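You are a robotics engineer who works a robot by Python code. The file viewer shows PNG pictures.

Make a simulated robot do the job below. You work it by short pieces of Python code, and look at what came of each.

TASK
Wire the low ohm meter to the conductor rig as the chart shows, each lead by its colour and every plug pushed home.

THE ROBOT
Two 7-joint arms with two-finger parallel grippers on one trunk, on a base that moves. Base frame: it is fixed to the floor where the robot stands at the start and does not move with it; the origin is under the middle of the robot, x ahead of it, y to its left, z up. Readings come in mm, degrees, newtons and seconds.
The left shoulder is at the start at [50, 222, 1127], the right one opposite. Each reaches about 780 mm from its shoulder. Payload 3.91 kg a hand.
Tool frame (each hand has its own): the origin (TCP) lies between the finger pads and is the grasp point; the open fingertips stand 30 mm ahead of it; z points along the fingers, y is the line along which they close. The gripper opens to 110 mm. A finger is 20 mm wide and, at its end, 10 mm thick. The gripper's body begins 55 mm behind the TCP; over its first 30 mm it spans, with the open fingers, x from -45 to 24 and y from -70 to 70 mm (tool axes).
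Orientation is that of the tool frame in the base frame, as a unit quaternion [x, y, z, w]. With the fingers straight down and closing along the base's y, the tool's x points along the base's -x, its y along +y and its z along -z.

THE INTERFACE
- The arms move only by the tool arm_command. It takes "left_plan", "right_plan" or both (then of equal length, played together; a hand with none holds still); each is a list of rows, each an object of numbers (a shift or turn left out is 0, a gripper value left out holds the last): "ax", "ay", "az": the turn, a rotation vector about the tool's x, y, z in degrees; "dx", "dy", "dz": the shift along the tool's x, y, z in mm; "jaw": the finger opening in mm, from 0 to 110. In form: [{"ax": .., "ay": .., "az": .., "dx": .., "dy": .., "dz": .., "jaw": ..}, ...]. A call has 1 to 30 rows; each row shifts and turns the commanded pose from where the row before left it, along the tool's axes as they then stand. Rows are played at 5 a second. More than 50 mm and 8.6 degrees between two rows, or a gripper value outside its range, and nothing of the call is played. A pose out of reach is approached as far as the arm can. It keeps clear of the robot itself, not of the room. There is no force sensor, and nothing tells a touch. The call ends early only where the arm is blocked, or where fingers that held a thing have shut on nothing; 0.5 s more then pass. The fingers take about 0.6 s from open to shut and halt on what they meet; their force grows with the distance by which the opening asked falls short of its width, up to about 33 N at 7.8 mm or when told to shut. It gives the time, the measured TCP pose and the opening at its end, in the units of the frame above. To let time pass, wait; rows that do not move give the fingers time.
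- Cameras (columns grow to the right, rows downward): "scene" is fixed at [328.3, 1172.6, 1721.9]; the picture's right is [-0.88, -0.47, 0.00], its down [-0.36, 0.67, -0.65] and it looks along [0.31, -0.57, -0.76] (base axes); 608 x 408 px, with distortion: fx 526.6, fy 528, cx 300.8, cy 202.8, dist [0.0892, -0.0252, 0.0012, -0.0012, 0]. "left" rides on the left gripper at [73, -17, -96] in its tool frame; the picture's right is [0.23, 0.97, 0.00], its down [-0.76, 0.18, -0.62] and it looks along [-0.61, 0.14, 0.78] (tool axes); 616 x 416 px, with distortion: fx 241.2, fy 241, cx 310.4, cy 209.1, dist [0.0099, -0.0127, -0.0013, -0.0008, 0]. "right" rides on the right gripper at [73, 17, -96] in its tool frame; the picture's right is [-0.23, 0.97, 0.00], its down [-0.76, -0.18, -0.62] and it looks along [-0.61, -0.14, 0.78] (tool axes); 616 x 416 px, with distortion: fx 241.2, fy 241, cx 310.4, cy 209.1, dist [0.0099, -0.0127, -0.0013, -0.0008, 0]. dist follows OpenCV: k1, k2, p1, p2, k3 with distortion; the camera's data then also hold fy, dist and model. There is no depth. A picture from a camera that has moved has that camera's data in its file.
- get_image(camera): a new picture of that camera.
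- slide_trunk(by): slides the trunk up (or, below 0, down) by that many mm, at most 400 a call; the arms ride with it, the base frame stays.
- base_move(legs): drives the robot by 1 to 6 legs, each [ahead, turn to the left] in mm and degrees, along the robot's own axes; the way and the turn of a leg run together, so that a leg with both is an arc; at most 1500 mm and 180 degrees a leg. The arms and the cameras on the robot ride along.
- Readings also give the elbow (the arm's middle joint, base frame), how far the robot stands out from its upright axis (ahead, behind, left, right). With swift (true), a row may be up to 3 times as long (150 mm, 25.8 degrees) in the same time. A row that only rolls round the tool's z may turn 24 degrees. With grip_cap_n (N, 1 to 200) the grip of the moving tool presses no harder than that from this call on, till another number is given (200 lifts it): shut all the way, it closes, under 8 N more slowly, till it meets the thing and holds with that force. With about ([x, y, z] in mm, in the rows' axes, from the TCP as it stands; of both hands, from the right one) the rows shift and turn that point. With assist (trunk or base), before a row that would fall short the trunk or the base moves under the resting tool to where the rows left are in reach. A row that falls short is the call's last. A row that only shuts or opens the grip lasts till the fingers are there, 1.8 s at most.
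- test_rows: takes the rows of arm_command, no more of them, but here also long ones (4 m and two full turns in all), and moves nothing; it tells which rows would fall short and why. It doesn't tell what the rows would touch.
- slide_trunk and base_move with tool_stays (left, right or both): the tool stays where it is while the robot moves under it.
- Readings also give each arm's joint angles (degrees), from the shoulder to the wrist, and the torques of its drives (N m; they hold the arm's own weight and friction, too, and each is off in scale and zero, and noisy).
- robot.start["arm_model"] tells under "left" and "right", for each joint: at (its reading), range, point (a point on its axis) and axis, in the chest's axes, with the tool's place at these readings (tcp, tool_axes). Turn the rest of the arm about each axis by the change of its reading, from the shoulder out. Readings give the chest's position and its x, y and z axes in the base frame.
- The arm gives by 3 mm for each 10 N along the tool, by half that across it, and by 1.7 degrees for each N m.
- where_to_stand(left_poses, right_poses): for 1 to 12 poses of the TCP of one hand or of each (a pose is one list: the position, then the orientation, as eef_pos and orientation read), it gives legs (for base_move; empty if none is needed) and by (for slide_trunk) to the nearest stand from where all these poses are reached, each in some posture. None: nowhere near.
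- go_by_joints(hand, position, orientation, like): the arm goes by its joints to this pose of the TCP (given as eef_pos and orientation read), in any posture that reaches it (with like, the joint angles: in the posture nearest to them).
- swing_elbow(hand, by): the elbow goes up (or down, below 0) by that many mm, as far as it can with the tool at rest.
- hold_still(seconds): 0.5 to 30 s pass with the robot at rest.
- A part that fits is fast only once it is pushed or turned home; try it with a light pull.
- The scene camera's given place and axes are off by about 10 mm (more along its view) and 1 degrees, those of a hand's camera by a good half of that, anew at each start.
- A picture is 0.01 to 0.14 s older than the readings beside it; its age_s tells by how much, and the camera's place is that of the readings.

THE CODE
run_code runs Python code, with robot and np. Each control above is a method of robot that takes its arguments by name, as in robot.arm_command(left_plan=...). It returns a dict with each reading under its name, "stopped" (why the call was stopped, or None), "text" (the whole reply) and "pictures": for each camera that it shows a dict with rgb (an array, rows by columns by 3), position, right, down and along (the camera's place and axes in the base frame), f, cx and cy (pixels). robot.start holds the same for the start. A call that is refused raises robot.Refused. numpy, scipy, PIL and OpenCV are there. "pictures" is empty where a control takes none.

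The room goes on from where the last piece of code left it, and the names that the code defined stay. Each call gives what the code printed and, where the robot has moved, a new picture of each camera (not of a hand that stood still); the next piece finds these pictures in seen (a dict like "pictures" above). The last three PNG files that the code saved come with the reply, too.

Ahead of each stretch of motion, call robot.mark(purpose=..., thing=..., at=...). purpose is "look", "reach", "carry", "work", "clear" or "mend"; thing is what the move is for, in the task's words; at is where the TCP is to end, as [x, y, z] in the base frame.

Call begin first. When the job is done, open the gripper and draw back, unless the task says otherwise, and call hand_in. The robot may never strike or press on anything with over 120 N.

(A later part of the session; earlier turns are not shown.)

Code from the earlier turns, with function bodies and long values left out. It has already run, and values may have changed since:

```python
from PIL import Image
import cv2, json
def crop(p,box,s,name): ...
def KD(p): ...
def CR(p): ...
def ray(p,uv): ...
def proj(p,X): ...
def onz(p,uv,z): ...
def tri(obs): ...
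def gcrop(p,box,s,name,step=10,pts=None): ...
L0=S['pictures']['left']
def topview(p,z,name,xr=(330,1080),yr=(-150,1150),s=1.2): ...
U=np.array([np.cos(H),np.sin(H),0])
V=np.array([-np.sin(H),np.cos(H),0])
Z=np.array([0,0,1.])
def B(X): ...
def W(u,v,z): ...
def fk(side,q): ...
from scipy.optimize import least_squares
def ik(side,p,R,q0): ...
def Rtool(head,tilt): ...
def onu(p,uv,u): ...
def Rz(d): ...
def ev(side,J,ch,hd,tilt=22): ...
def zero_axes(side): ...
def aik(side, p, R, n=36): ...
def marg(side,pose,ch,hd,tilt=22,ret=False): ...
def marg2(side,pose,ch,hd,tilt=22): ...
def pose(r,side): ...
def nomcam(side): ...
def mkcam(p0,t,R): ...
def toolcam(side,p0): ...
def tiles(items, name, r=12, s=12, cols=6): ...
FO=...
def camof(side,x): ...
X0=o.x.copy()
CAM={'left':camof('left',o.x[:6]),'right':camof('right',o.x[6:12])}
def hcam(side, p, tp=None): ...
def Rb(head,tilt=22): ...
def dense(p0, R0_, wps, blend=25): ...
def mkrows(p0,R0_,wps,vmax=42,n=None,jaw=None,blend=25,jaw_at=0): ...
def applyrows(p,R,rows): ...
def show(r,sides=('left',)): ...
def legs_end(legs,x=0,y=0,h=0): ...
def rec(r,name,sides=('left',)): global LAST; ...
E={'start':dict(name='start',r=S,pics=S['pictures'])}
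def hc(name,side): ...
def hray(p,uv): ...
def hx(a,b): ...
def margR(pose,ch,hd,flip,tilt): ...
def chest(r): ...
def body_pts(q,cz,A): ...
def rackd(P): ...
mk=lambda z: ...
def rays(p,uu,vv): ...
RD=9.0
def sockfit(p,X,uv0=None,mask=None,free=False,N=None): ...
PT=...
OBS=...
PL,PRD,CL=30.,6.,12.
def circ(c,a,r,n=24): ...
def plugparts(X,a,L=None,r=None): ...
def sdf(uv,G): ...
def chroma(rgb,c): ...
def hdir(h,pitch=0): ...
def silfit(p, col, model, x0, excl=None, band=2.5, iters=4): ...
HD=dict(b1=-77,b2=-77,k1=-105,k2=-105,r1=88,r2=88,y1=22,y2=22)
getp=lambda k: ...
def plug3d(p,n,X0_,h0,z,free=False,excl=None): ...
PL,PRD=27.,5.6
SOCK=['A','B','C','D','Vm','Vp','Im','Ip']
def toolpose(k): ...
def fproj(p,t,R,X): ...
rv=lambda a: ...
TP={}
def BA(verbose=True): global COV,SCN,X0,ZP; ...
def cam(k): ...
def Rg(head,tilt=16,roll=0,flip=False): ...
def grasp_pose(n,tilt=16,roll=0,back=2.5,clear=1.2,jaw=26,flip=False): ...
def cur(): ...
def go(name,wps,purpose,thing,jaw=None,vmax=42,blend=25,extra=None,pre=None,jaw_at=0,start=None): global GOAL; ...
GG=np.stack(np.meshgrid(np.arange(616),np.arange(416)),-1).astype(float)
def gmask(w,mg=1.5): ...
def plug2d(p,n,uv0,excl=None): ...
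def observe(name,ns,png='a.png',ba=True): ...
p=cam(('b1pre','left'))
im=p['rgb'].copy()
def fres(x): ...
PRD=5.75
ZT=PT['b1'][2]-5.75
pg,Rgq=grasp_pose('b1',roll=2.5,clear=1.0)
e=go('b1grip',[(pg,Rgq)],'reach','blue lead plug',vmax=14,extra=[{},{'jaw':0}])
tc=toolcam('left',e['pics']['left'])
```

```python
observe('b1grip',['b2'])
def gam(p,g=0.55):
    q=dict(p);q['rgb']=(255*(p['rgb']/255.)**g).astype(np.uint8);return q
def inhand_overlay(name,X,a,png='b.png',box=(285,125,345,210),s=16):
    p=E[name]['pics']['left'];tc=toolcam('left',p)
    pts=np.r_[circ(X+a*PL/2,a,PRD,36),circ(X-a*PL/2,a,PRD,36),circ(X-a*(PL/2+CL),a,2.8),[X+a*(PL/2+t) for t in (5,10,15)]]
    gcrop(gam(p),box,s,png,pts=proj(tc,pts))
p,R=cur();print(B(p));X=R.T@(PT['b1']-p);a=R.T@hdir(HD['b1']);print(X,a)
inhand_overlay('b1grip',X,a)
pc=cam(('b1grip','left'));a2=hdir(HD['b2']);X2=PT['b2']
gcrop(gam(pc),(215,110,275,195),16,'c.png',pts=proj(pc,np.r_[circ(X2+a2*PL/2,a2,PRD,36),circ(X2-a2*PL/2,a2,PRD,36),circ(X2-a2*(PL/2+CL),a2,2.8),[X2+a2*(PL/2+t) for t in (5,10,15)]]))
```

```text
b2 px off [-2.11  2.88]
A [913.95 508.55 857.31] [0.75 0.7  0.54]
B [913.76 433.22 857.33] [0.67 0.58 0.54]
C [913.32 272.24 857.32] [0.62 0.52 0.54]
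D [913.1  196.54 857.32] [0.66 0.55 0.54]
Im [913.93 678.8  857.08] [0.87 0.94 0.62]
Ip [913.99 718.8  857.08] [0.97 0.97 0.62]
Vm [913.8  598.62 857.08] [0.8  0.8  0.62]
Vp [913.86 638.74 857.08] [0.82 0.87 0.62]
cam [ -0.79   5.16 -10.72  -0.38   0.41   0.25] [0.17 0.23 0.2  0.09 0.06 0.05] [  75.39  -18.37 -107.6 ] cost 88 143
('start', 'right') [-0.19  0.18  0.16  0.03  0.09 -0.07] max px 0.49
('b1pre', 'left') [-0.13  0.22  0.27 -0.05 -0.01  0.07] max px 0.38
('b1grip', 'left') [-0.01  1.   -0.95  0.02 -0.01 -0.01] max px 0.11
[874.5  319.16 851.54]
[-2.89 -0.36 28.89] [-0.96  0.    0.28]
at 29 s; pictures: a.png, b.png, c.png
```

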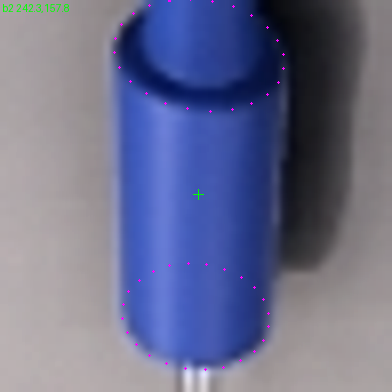

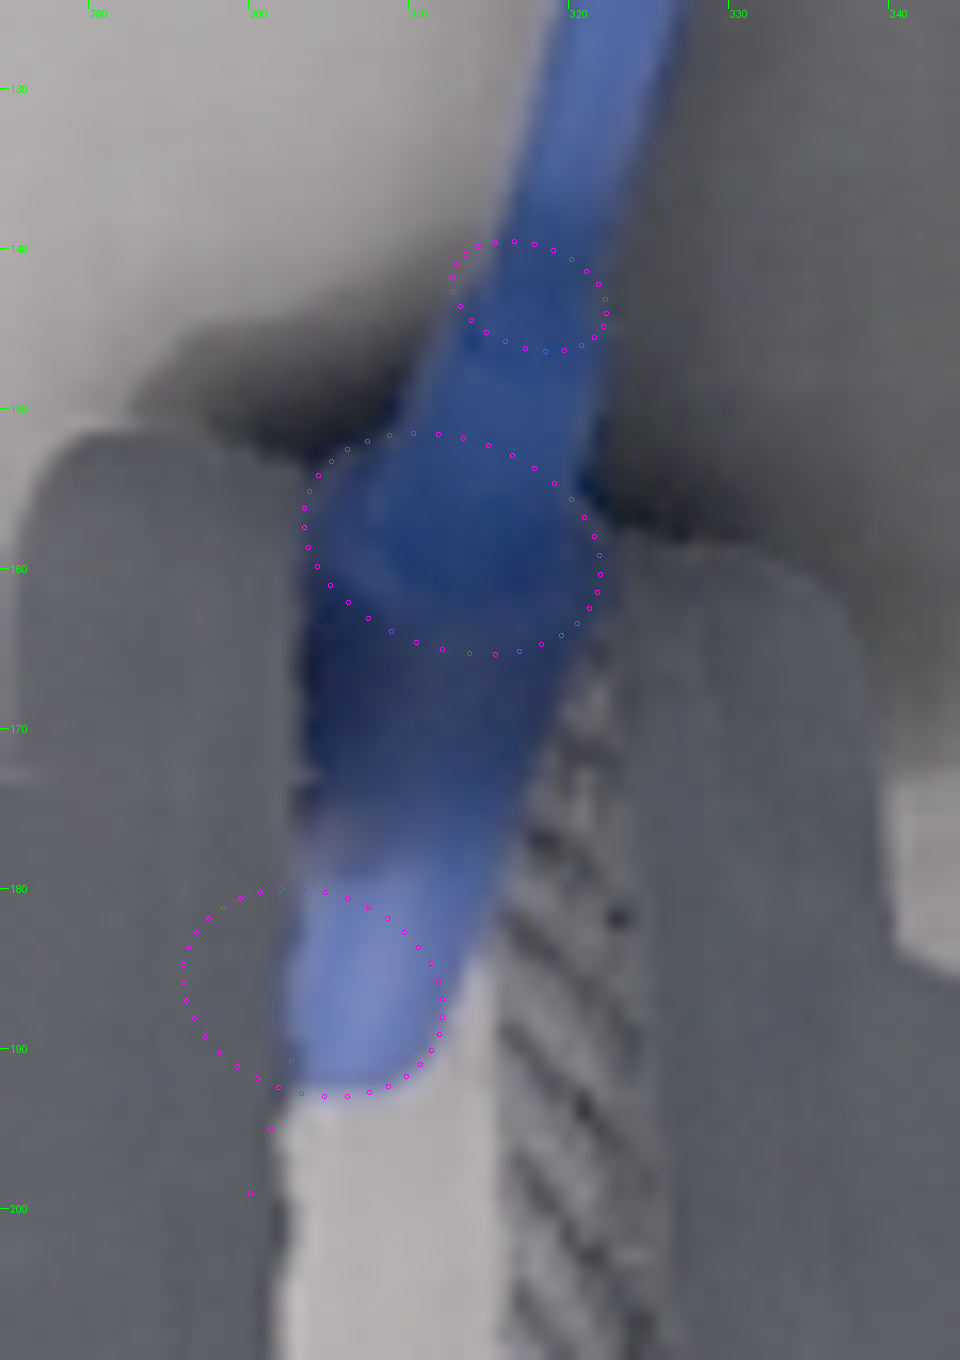

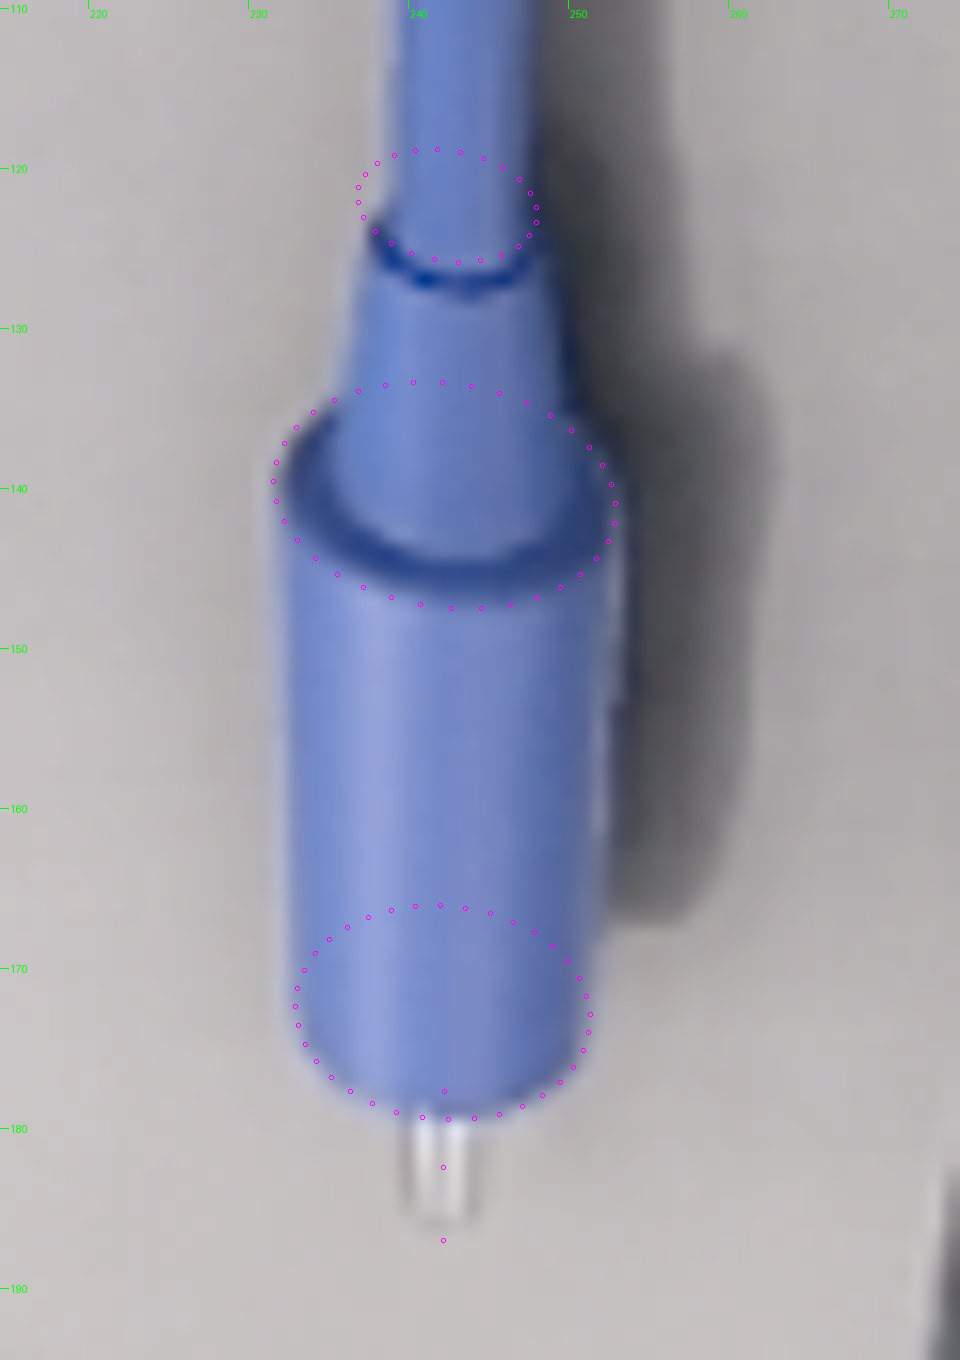

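```python
PIN=14.3;CL=11.5
def ins_pose(sock,gap,X,ang,dv=0,dz=0,flip=False):
    # X: body centre in tool; ang: plug axis angle in tool (deg); gap: pin tip in front of the face
    a=np.array([(1 if flip else -1)*np.cos(np.radians(ang)),0,np.sin(np.radians(ang))])
    R=Rg(0,ang,0,flip);T=PT[sock]-U*gap+V*dv+Z*dz
    return T-R@(np.array(X)+a*(PL/2+PIN)),R
XH=np.array([-2.85,-0.1,28.85]);ANG=np.degrees(np.arcsin(a[2]));print(ANG)
p0,R0_=cur();p1,R1=ins_pose('C',8,XH,ANG)
e=go('Cpre',[(p0+Z*28-U*5,Rg(-68)),(p1-U*12+Z*3,Rg(-4)),(p1,R1)],'carry','blue lead plug to rig socket C',vmax=36,blend=18)
inhand_overlay('Cpre',XH,a)
```

```text
16.336913035301357
14 rows; goal [866.67 272.34 884.2 ]
t 32.1 stopped None base [195.6, 340.5, -2.0] chest [195.4, 339.3, 1127.0]
left uvz [865.86 271.45 886.8 ] head 0.02 tilt 16.39 roll 0.28 jaw 10.5 q [66.9, 27.8, -64.9, 80.3, 52.7, -92.1, 61.8] tq [12.44, 0.86, 4.07, 2.69, -0.24, 0.22, 0.01] elb [ 669.15  517.55 1028.7 ]
at 32 s; pictures: scene, left, b.png
```

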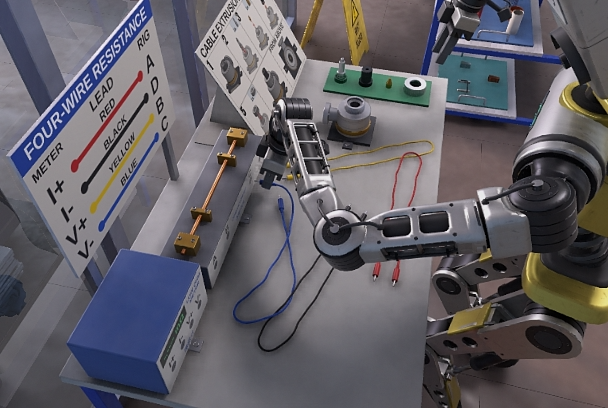

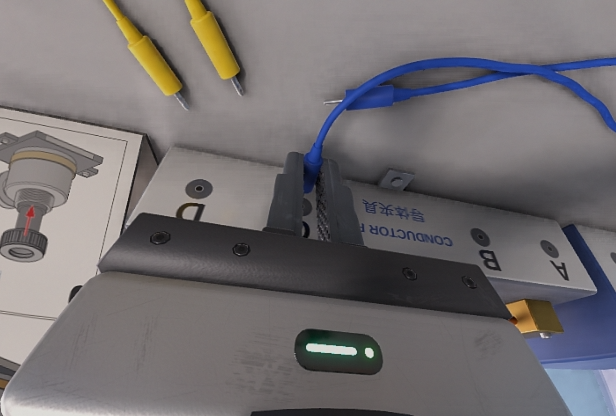

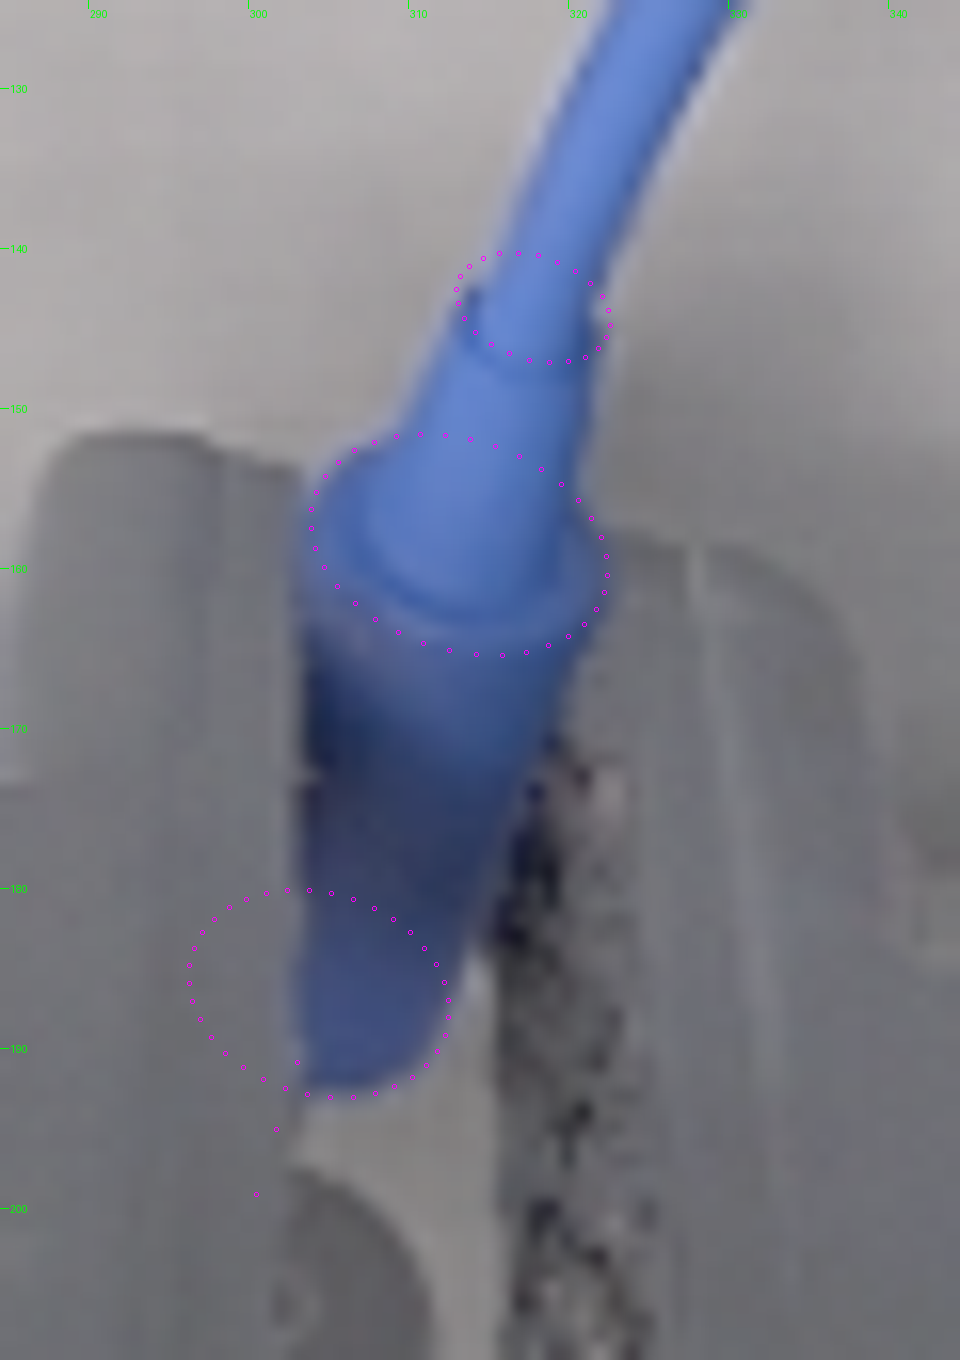

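```python
def tipoff(sock,X,ang,flip=False,tp=None):
    p,R=cur() if tp is None else tp
    a=np.array([(1 if flip else -1)*np.cos(np.radians(ang)),0,np.sin(np.radians(ang))])
    d=B(p+R@(np.array(X)+a*(PL/2+PIN))-PT[sock]);ab=B(R@a)
    print('tip - socket',d,'yaw %.2f pitch %.2f'%(np.degrees(ab[1]),np.degrees(ab[2])));return d
observe('Cpre',['A','B','C','D','y1','y2'])
XH[1]=-0.3
tipoff('C',XH,ANG);print(B(PT['y1']),B(TP[('b1grip','left')][0]));p,R=TP[('b1grip','left')];print(R.T@(PT['b1']-p))
```

```text
A px off [0.94 0.96]
B px off [0.8  1.42]
C px off [1.69 2.59]
D px off [2.97 3.38]
y1 px off [4.14 6.24]
y2 px off [4.57 5.34]
A [913.4  508.62 857.39] [0.62 0.66 0.48]
B [913.52 433.38 857.4 ] [0.57 0.55 0.48]
C [913.76 272.58 857.4 ] [0.55 0.46 0.48]
D [913.85 197.04 857.4 ] [0.6  0.49 0.48]
Im [913.22 678.72 857.11] [0.74 0.88 0.56]
Ip [913.2  718.72 857.11] [0.84 0.9  0.56]
Vm [913.27 598.64 857.11] [0.69 0.75 0.56]
Vp [913.24 638.7  857.11] [0.7  0.81 0.56]
cam [ -0.83   5.28 -10.76  -0.33   0.43   0.27] [0.16 0.21 0.2  0.08 0.06 0.04] [  75.32  -18.39 -107.71] cost 103 155
('b1pre', 'left') [ 0.19  0.57  0.32 -0.02 -0.04  0.11] max px 0.4
('b1grip', 'left') [ 0.3   1.31 -0.99  0.02 -0.02 -0.01] max px 0.11
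('Cpre', 'left') [-1.04 -1.71 -0.56  0.01  0.07 -0.08] max px 0.12
tip - socket [-10.02  -2.02   0.71] yaw -0.02 pitch -0.02
[829.75 208.15 824.51] [874.88 319.38 851.49]
[-2.84 -0.29 28.88]
at 32 s; pictures: a.png
```

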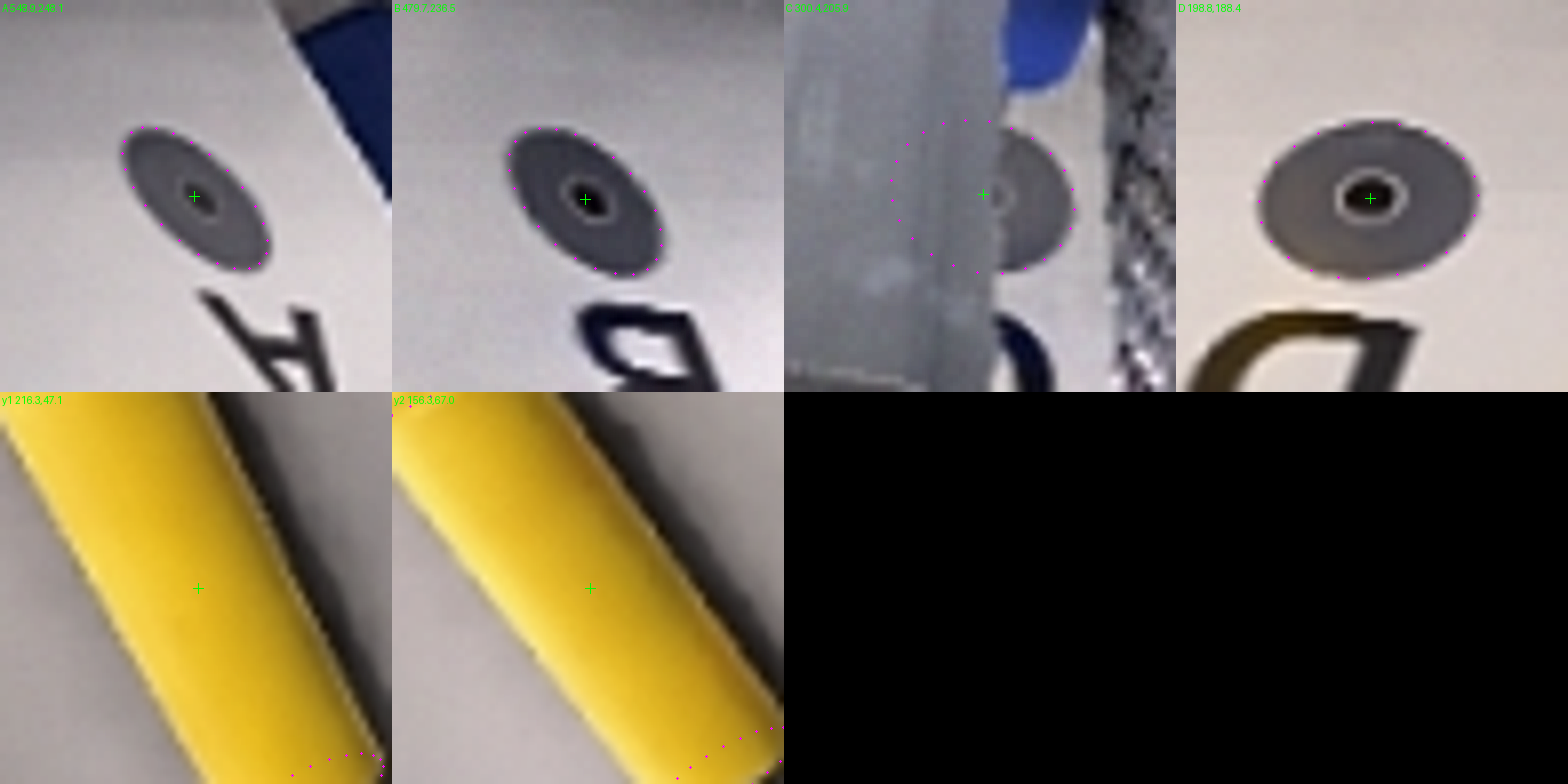

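```python
p1,R1=ins_pose('C',1.5,XH,ANG)
e=go('Cmouth',[(p1,R1)],'carry','blue lead plug to rig socket C',vmax=6)
observe('Cmouth',['A','B','C','D','y1','y2'])
tipoff('C',XH,ANG);inhand_overlay('Cmouth',XH,a)
```

```text
2 rows; goal [873.61 272.88 884.28]
t 32.8 stopped None base [195.6, 340.5, -2.0] chest [195.3, 339.3, 1127.0]
left uvz [875.14 273.62 884.3 ] head -0.06 tilt 16.32 roll -0.17 jaw 10.5 q [67.1, 27.7, -64.6, 78.5, 52.9, -91.0, 60.2] tq [13.11, 0.26, 4.24, 2.12, -0.36, 0.19, -0.02] elb [ 671.57  516.9  1026.1 ]
A px off [-1.82  0.26]
B px off [-1.31  0.62]
C px off [1.13 1.3 ]
D px off [2.93 2.35]
y1 px off [3.19 6.39]
y2 px off [4.15 5.44]
A [913.68 508.93 857.23] [0.56 0.66 0.45]
B [913.86 433.65 857.25] [0.53 0.55 0.45]
C [914.21 272.9  857.22] [0.53 0.44 0.45]
D [914.39 197.41 857.25] [0.59 0.46 0.45]
Im [913.4  679.11 856.99] [0.7  0.87 0.54]
Ip [913.35 719.11 856.99] [0.79 0.89 0.54]
Vm [913.49 598.99 856.99] [0.64 0.75 0.54]
Vp [913.44 639.07 856.99] [0.65 0.8  0.54]
cam [ -0.89   5.28 -10.83  -0.33   0.45   0.27] [0.16 0.21 0.2  0.08 0.06 0.04] [  75.34  -18.46 -107.76] cost 117 167
('b1grip', 'left') [ 0.56  1.71 -1.07  0.03 -0.02 -0.01] max px 0.13
('Cpre', 'left') [-0.57 -1.27 -0.78  0.    0.07 -0.05] max px 0.12
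('Cmouth', 'left') [-1.71 -1.4   0.5   0.05  0.02 -0.08] max px 0.22
tip - socket [-2.37 -0.33  0.35] yaw -0.15 pitch -0.02
at 33 s; pictures: scene, left, a.png, b.png
```

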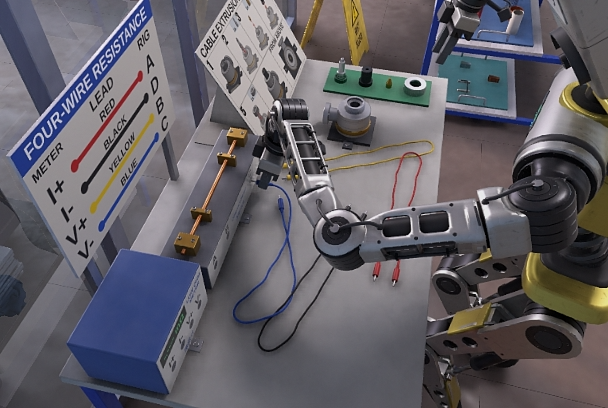

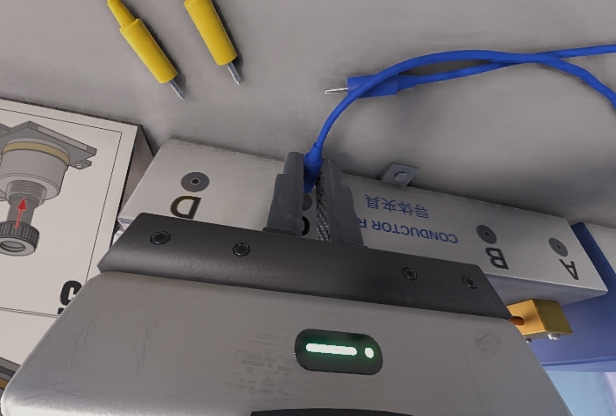

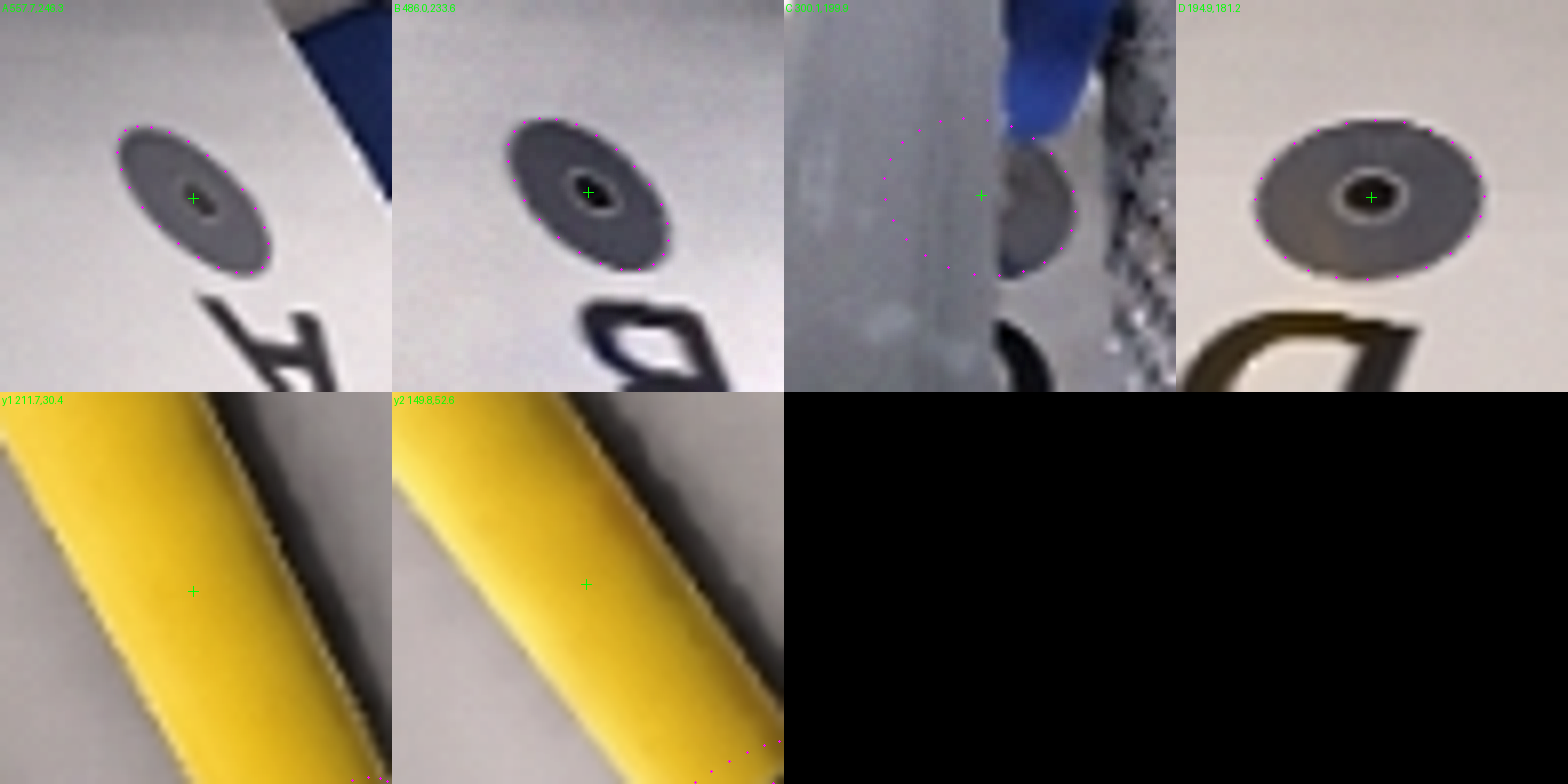

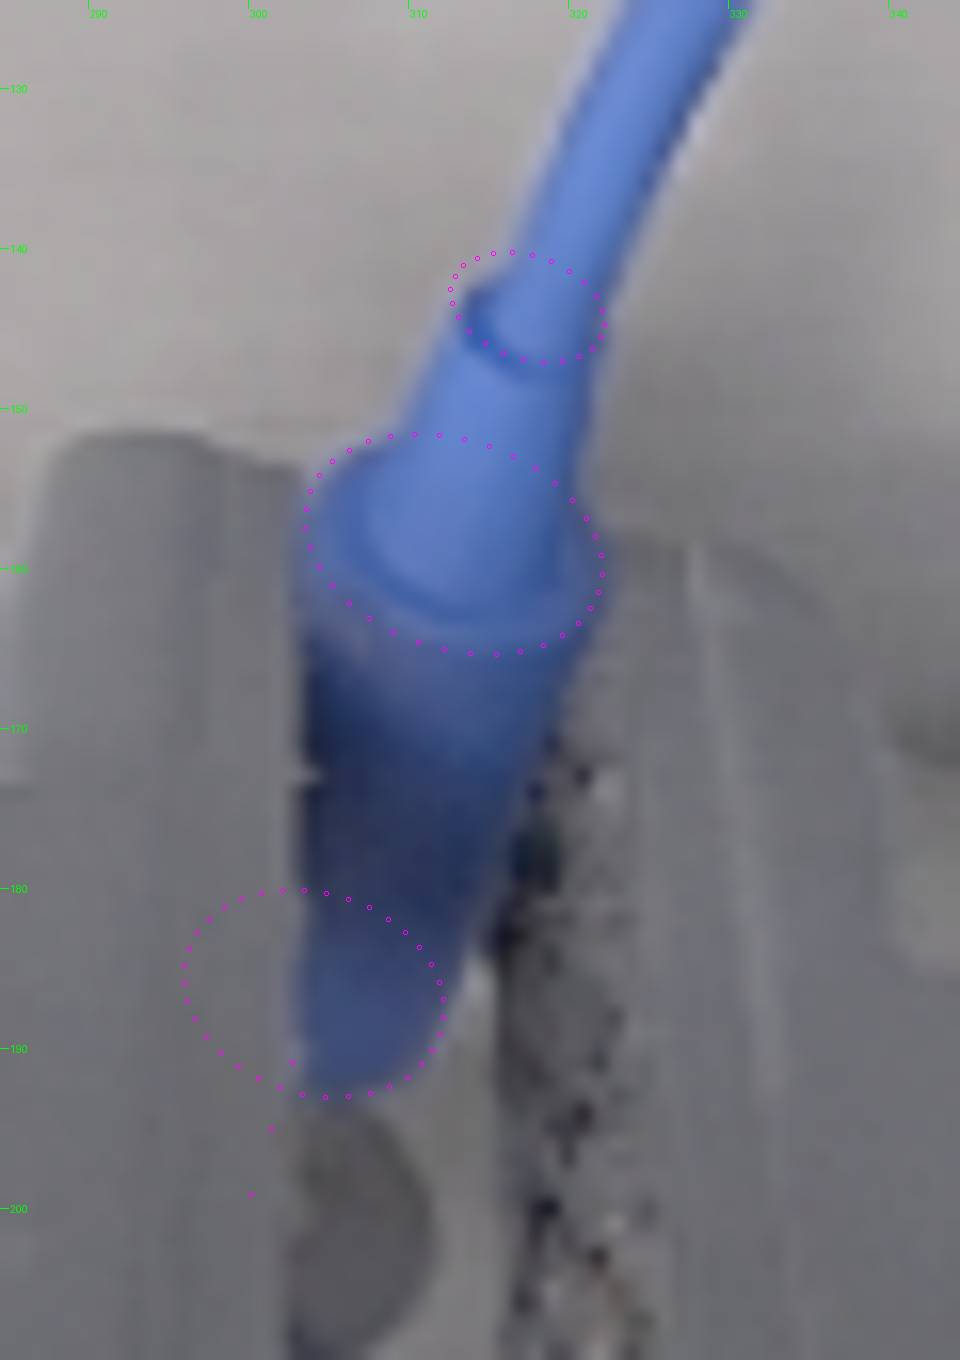

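```python
def locate(name,ns,png='a.png',excl=None):
    # tool pose from this picture alone (map fixed)
    k=(name,'left');TP.pop(k,None);p=cam(k);m=gmask(E[name]['r']['left_gripper_width']);it=[];uv=[]
    a_=p['rgb'].astype(int);sat=(a_.max(2)-a_.min(2))>32
    ms=m&~cv2.dilate(sat.astype(np.uint8),np.ones((3,3))).astype(bool)
    if excl is not None: ms&=excl;m&=excl
    for n in ns:
        pr=proj(p,PT[n])[0]
        if n in SOCK:
            x,e_=sockfit(p,PT[n],mask=ms);ol=proj(p,circ(PT[n],U,RD))+x-pr
        else: x,ol=plug2d(p,n,None,m)
        uv.append(x);it.append((p,x,n,ol))
    tiles(it,png,r=18,s=6,cols=8);p0,R0_=toolpose(k);X=np.array([PT[n] for n in ns]);sg=np.array([.15 if n in SOCK else .5 for n in ns])[:,None]
    def f(d):
        R=rv(d[3:])@R0_;return np.r_[((fproj(p,p0+d[:3]+R@CAM['left'][0],R@CAM['left'][1],X)-uv)/sg).ravel(),d/[1.3,1.3,1,.12,.12,.12]]
    s=least_squares(f,np.zeros(6),loss='soft_l1',f_scale=2);d=s.x;TP[k]=(p0+d[:3],rv(d[3:])@R0_);E[name]['uv']=dict(zip(ns,map(tuple,uv)))
    print('corr',d,'sd',np.sqrt(np.diag(np.linalg.inv(s.jac.T@s.jac)))[:3],'res px',(s.fun[:-6].reshape(-1,2)*sg).round(2).tolist())
def force(n1,n0):
    r=E[n1]['r'];q=np.array(r['left_joint angles']);p,R,_=fk('left',q);J=[]
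    for i in range(7):
        d=q.copy();d[i]+=.01;p2,R2_,_=fk('left',d);J.append((p2+R2_[:,2]*29-p-R[:,2]*29)/np.radians(.01)/1000)
    dt=np.array(r['left_joint torques'])-E[n0]['r']['left_joint torques'];w=1/np.array([.7,.7,.4,.5,.08,.08,.05])
    F=np.linalg.lstsq(np.array(J)*w[:,None],dt*w,rcond=None)[0];print('force by hand (u,v,z)',B(chest(r)[1]@F))
p1,R1=ins_pose('C',-16,XH,ANG)
e=go('Cpush',[(p1,R1)],'work','blue lead plug into rig socket C',vmax=5)
locate('Cpush',['A','B','D']);tipoff('C',XH,ANG);inhand_overlay('Cpush',XH,a);force('Cpush','Cmouth')
```

```text
6 rows; goal [891.56 273.2  884.11]
t 34.2 stopped None base [195.5, 340.5, -2.0] chest [195.4, 338.3, 1126.6]
left uvz [888.84 271.81 888.1 ] head 0.21 tilt 16.01 roll 0.07 jaw 10.5 q [68.3, 25.7, -64.4, 73.1, 53.0, -90.2, 57.4] tq [14.01, 1.25, 4.06, 0.09, -1.78, 1.32, -0.03] elb [ 671.02  504.42 1034.1 ]
corr [-0.4  -0.25 -0.77  0.    0.01 -0.05] sd [0.21 0.13 0.17] res px [[-0.03, 0.07], [0.03, -0.08], [-0.0, 0.0]]
tip - socket [12.4  -0.67  1.83] yaw 0.18 pitch -0.36
force by hand (u,v,z) [ 9.68 -0.89 -3.92]
at 34 s; pictures: scene, left, a.png, b.png
```

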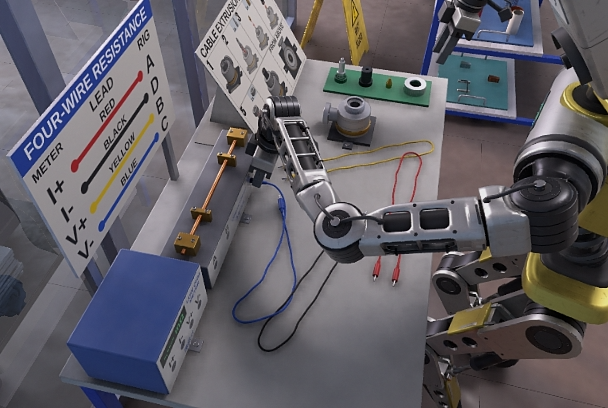

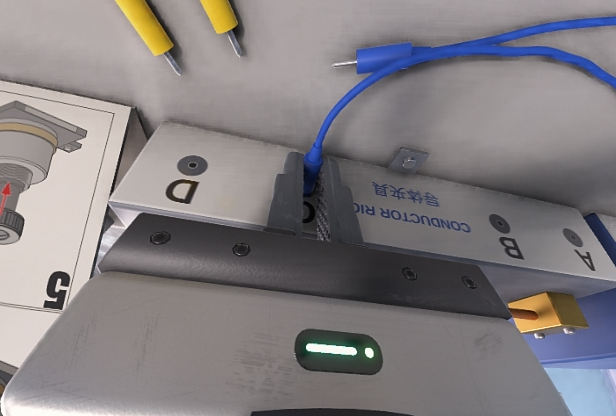

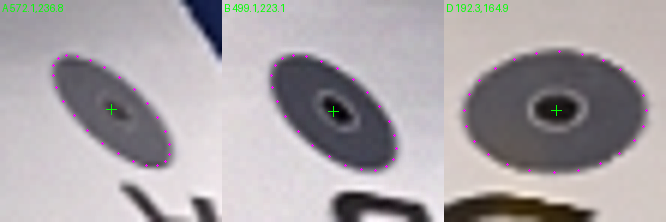

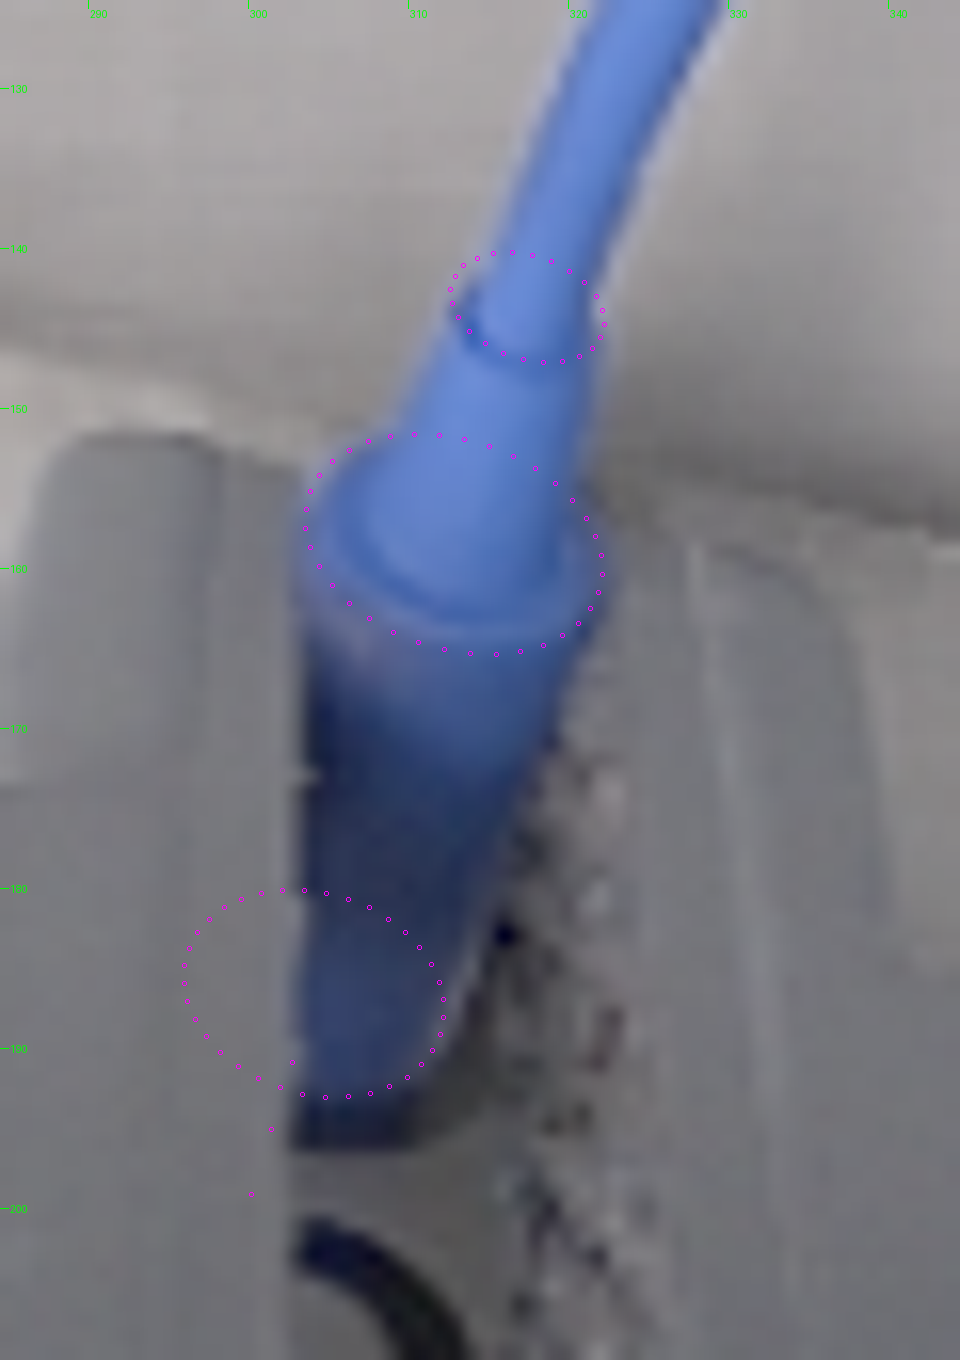

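```python
p1,R1=ins_pose('C',-18.5,XH,ANG,dz=0.8)
e=go('Cpush2',[(p1,R1)],'work','blue lead plug into rig socket C',vmax=2,start=GOAL)
locate('Cpush2',['A','B','D']);tipoff('C',XH,ANG);inhand_overlay('Cpush2',XH,a);force('Cpush2','Cmouth')
```

```text
2 rows; goal [894.06 273.2  884.91]
t 34.7 stopped None base [195.5, 340.5, -2.0] chest [195.0, 338.2, 1126.6]
left uvz [888.93 271.79 888.2 ] head 0.12 tilt 15.69 roll 0.24 jaw 10.5 q [68.4, 25.5, -64.4, 72.6, 53.2, -90.3, 57.1] tq [14.8, 2.31, 4.52, -0.86, -2.38, 1.7, -0.02] elb [ 670.2   504.84 1033.7 ]
corr [-0.56 -0.64 -0.78 -0.02  0.    0.03] sd [0.21 0.13 0.17] res px [[0.0, 0.07], [-0.0, -0.1], [-0.0, 0.02]]
tip - socket [12.38 -0.69  1.8 ] yaw 0.17 pitch -0.64
force by hand (u,v,z) [13.16 -0.73 -4.17]
at 35 s; pictures: scene, a.png, b.png
```

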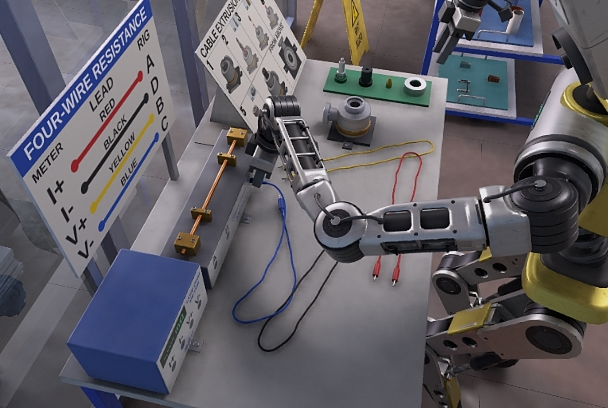

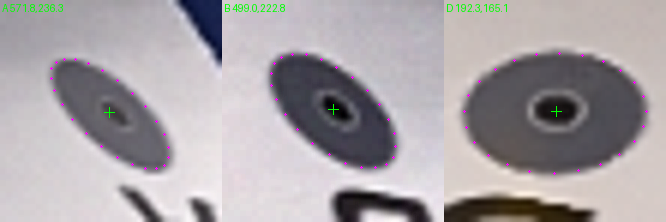

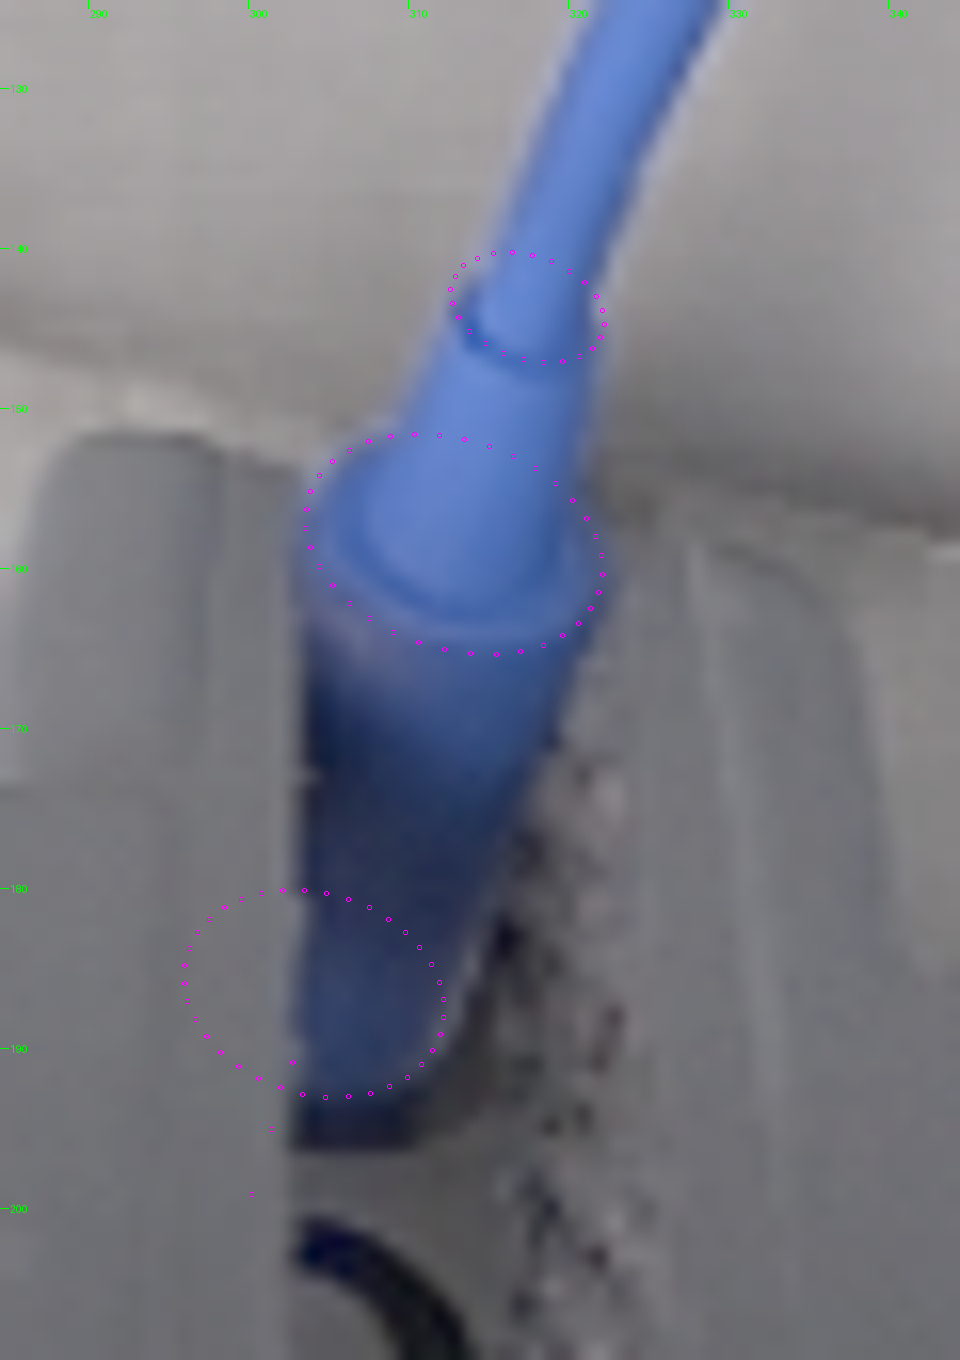

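```python
p1,R1=ins_pose('C',-11.0,XH,ANG,dz=1.6,dv=-0.4)
e=go('Cpull',[(p1,R1)],'work','light pull on the blue plug in C',vmax=5,start=GOAL)
locate('Cpull',['A','B','D']);tipoff('C',XH,ANG);inhand_overlay('Cpull',XH,a);force('Cpull','Cmouth')
```

```text
2 rows; goal [886.56 272.8  885.71]
t 35.4 stopped None base [195.8, 340.5, -2.0] chest [197.6, 338.5, 1127.0]
left uvz [888.67 271.96 887.9 ] head 0.20 tilt 16.35 roll -0.09 jaw 10.5 q [68.0, 26.2, -64.2, 74.3, 52.7, -90.2, 58.0] tq [12.43, 1.5, 4.0, 2.32, -0.44, -0.16, 0.12] elb [ 669.29  507.26 1034.8 ]
corr [-0.98 -0.19 -0.22  0.07  0.02 -0.03] sd [0.21 0.13 0.17] res px [[-0.0, 0.06], [0.0, -0.05], [0.0, -0.01]]
tip - socket [12.32 -0.65  1.96] yaw 0.13 pitch 0.06
force by hand (u,v,z) [-0.55  1.56 -0.18]
at 35 s; pictures: scene, a.png, b.png
```

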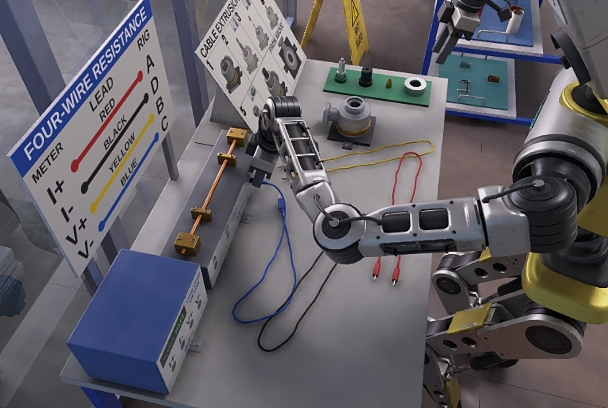

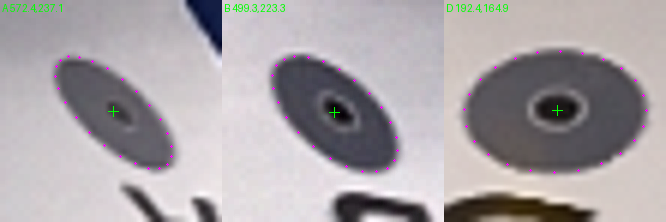

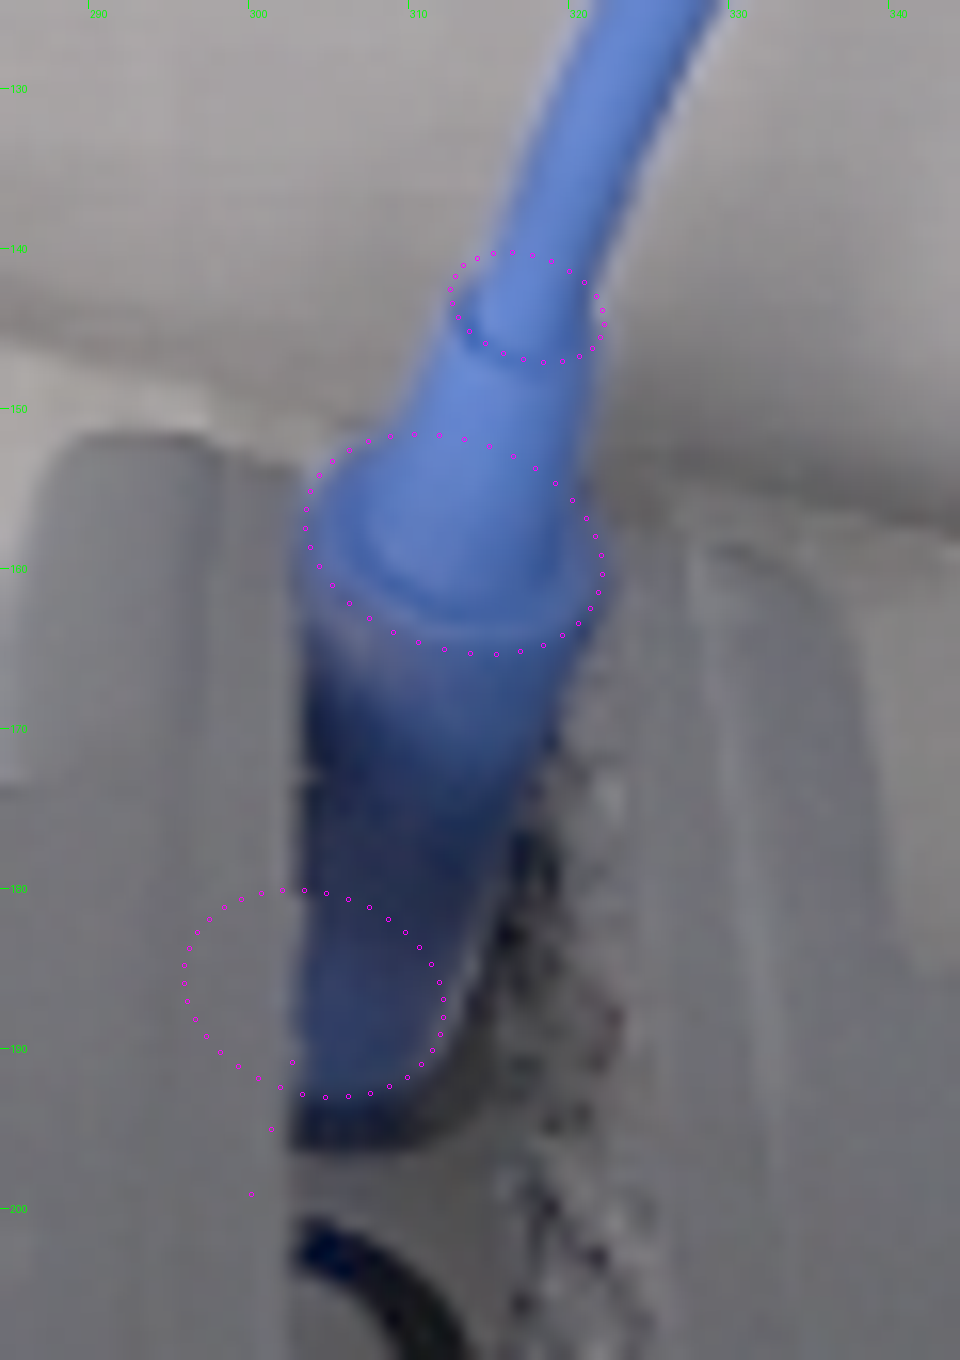

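```python
p1,R1=ins_pose('C',-9.6,XH,ANG,dz=1.7,dv=-0.5)
e=go('Cpull2',[(p1,R1)],'work','light pull on the blue plug in C',vmax=5,start=GOAL)
locate('Cpull2',['A','B','D']);tipoff('C',XH,ANG);force('Cpull2','Cmouth')
gcrop(e['pics']['left'],(250,0,616,240),4,'b.png',step=20)
gcrop(e['pics']['right'],(400,150,616,260),8,'c.png',step=20)
```

```text
1 rows; goal [885.16 272.7  885.81]
t 35.8 stopped None base [195.7, 340.5, -2.0] chest [197.5, 338.4, 1127.1]
left uvz [888.57 271.99 887.8 ] head 0.07 tilt 16.45 roll -0.20 jaw 10.5 q [68.0, 26.3, -64.2, 74.6, 52.6, -90.1, 58.1] tq [11.62, 1.31, 3.84, 2.57, -0.09, -0.51, 0.14] elb [ 667.9  506.7 1032.6]
corr [-0.62  0.29 -1.    0.04  0.02 -0.01] sd [0.21 0.13 0.16] res px [[0.01, 0.06], [-0.01, -0.07], [0.01, -0.0]]
tip - socket [12.27 -0.64  1.99] yaw 0.10 pitch 0.16
force by hand (u,v,z) [-2.87  2.07 -0.13]
Traceback (most recent call last):
  File "code48", line 6, in <module>
    gcrop(e['pics']['right'],(400,150,616,260),8,'c.png',step=20)
          ~~~~~~~~~^^^^^^^^^
KeyError: 'right'
at 36 s; pictures: scene, a.png, b.png
```

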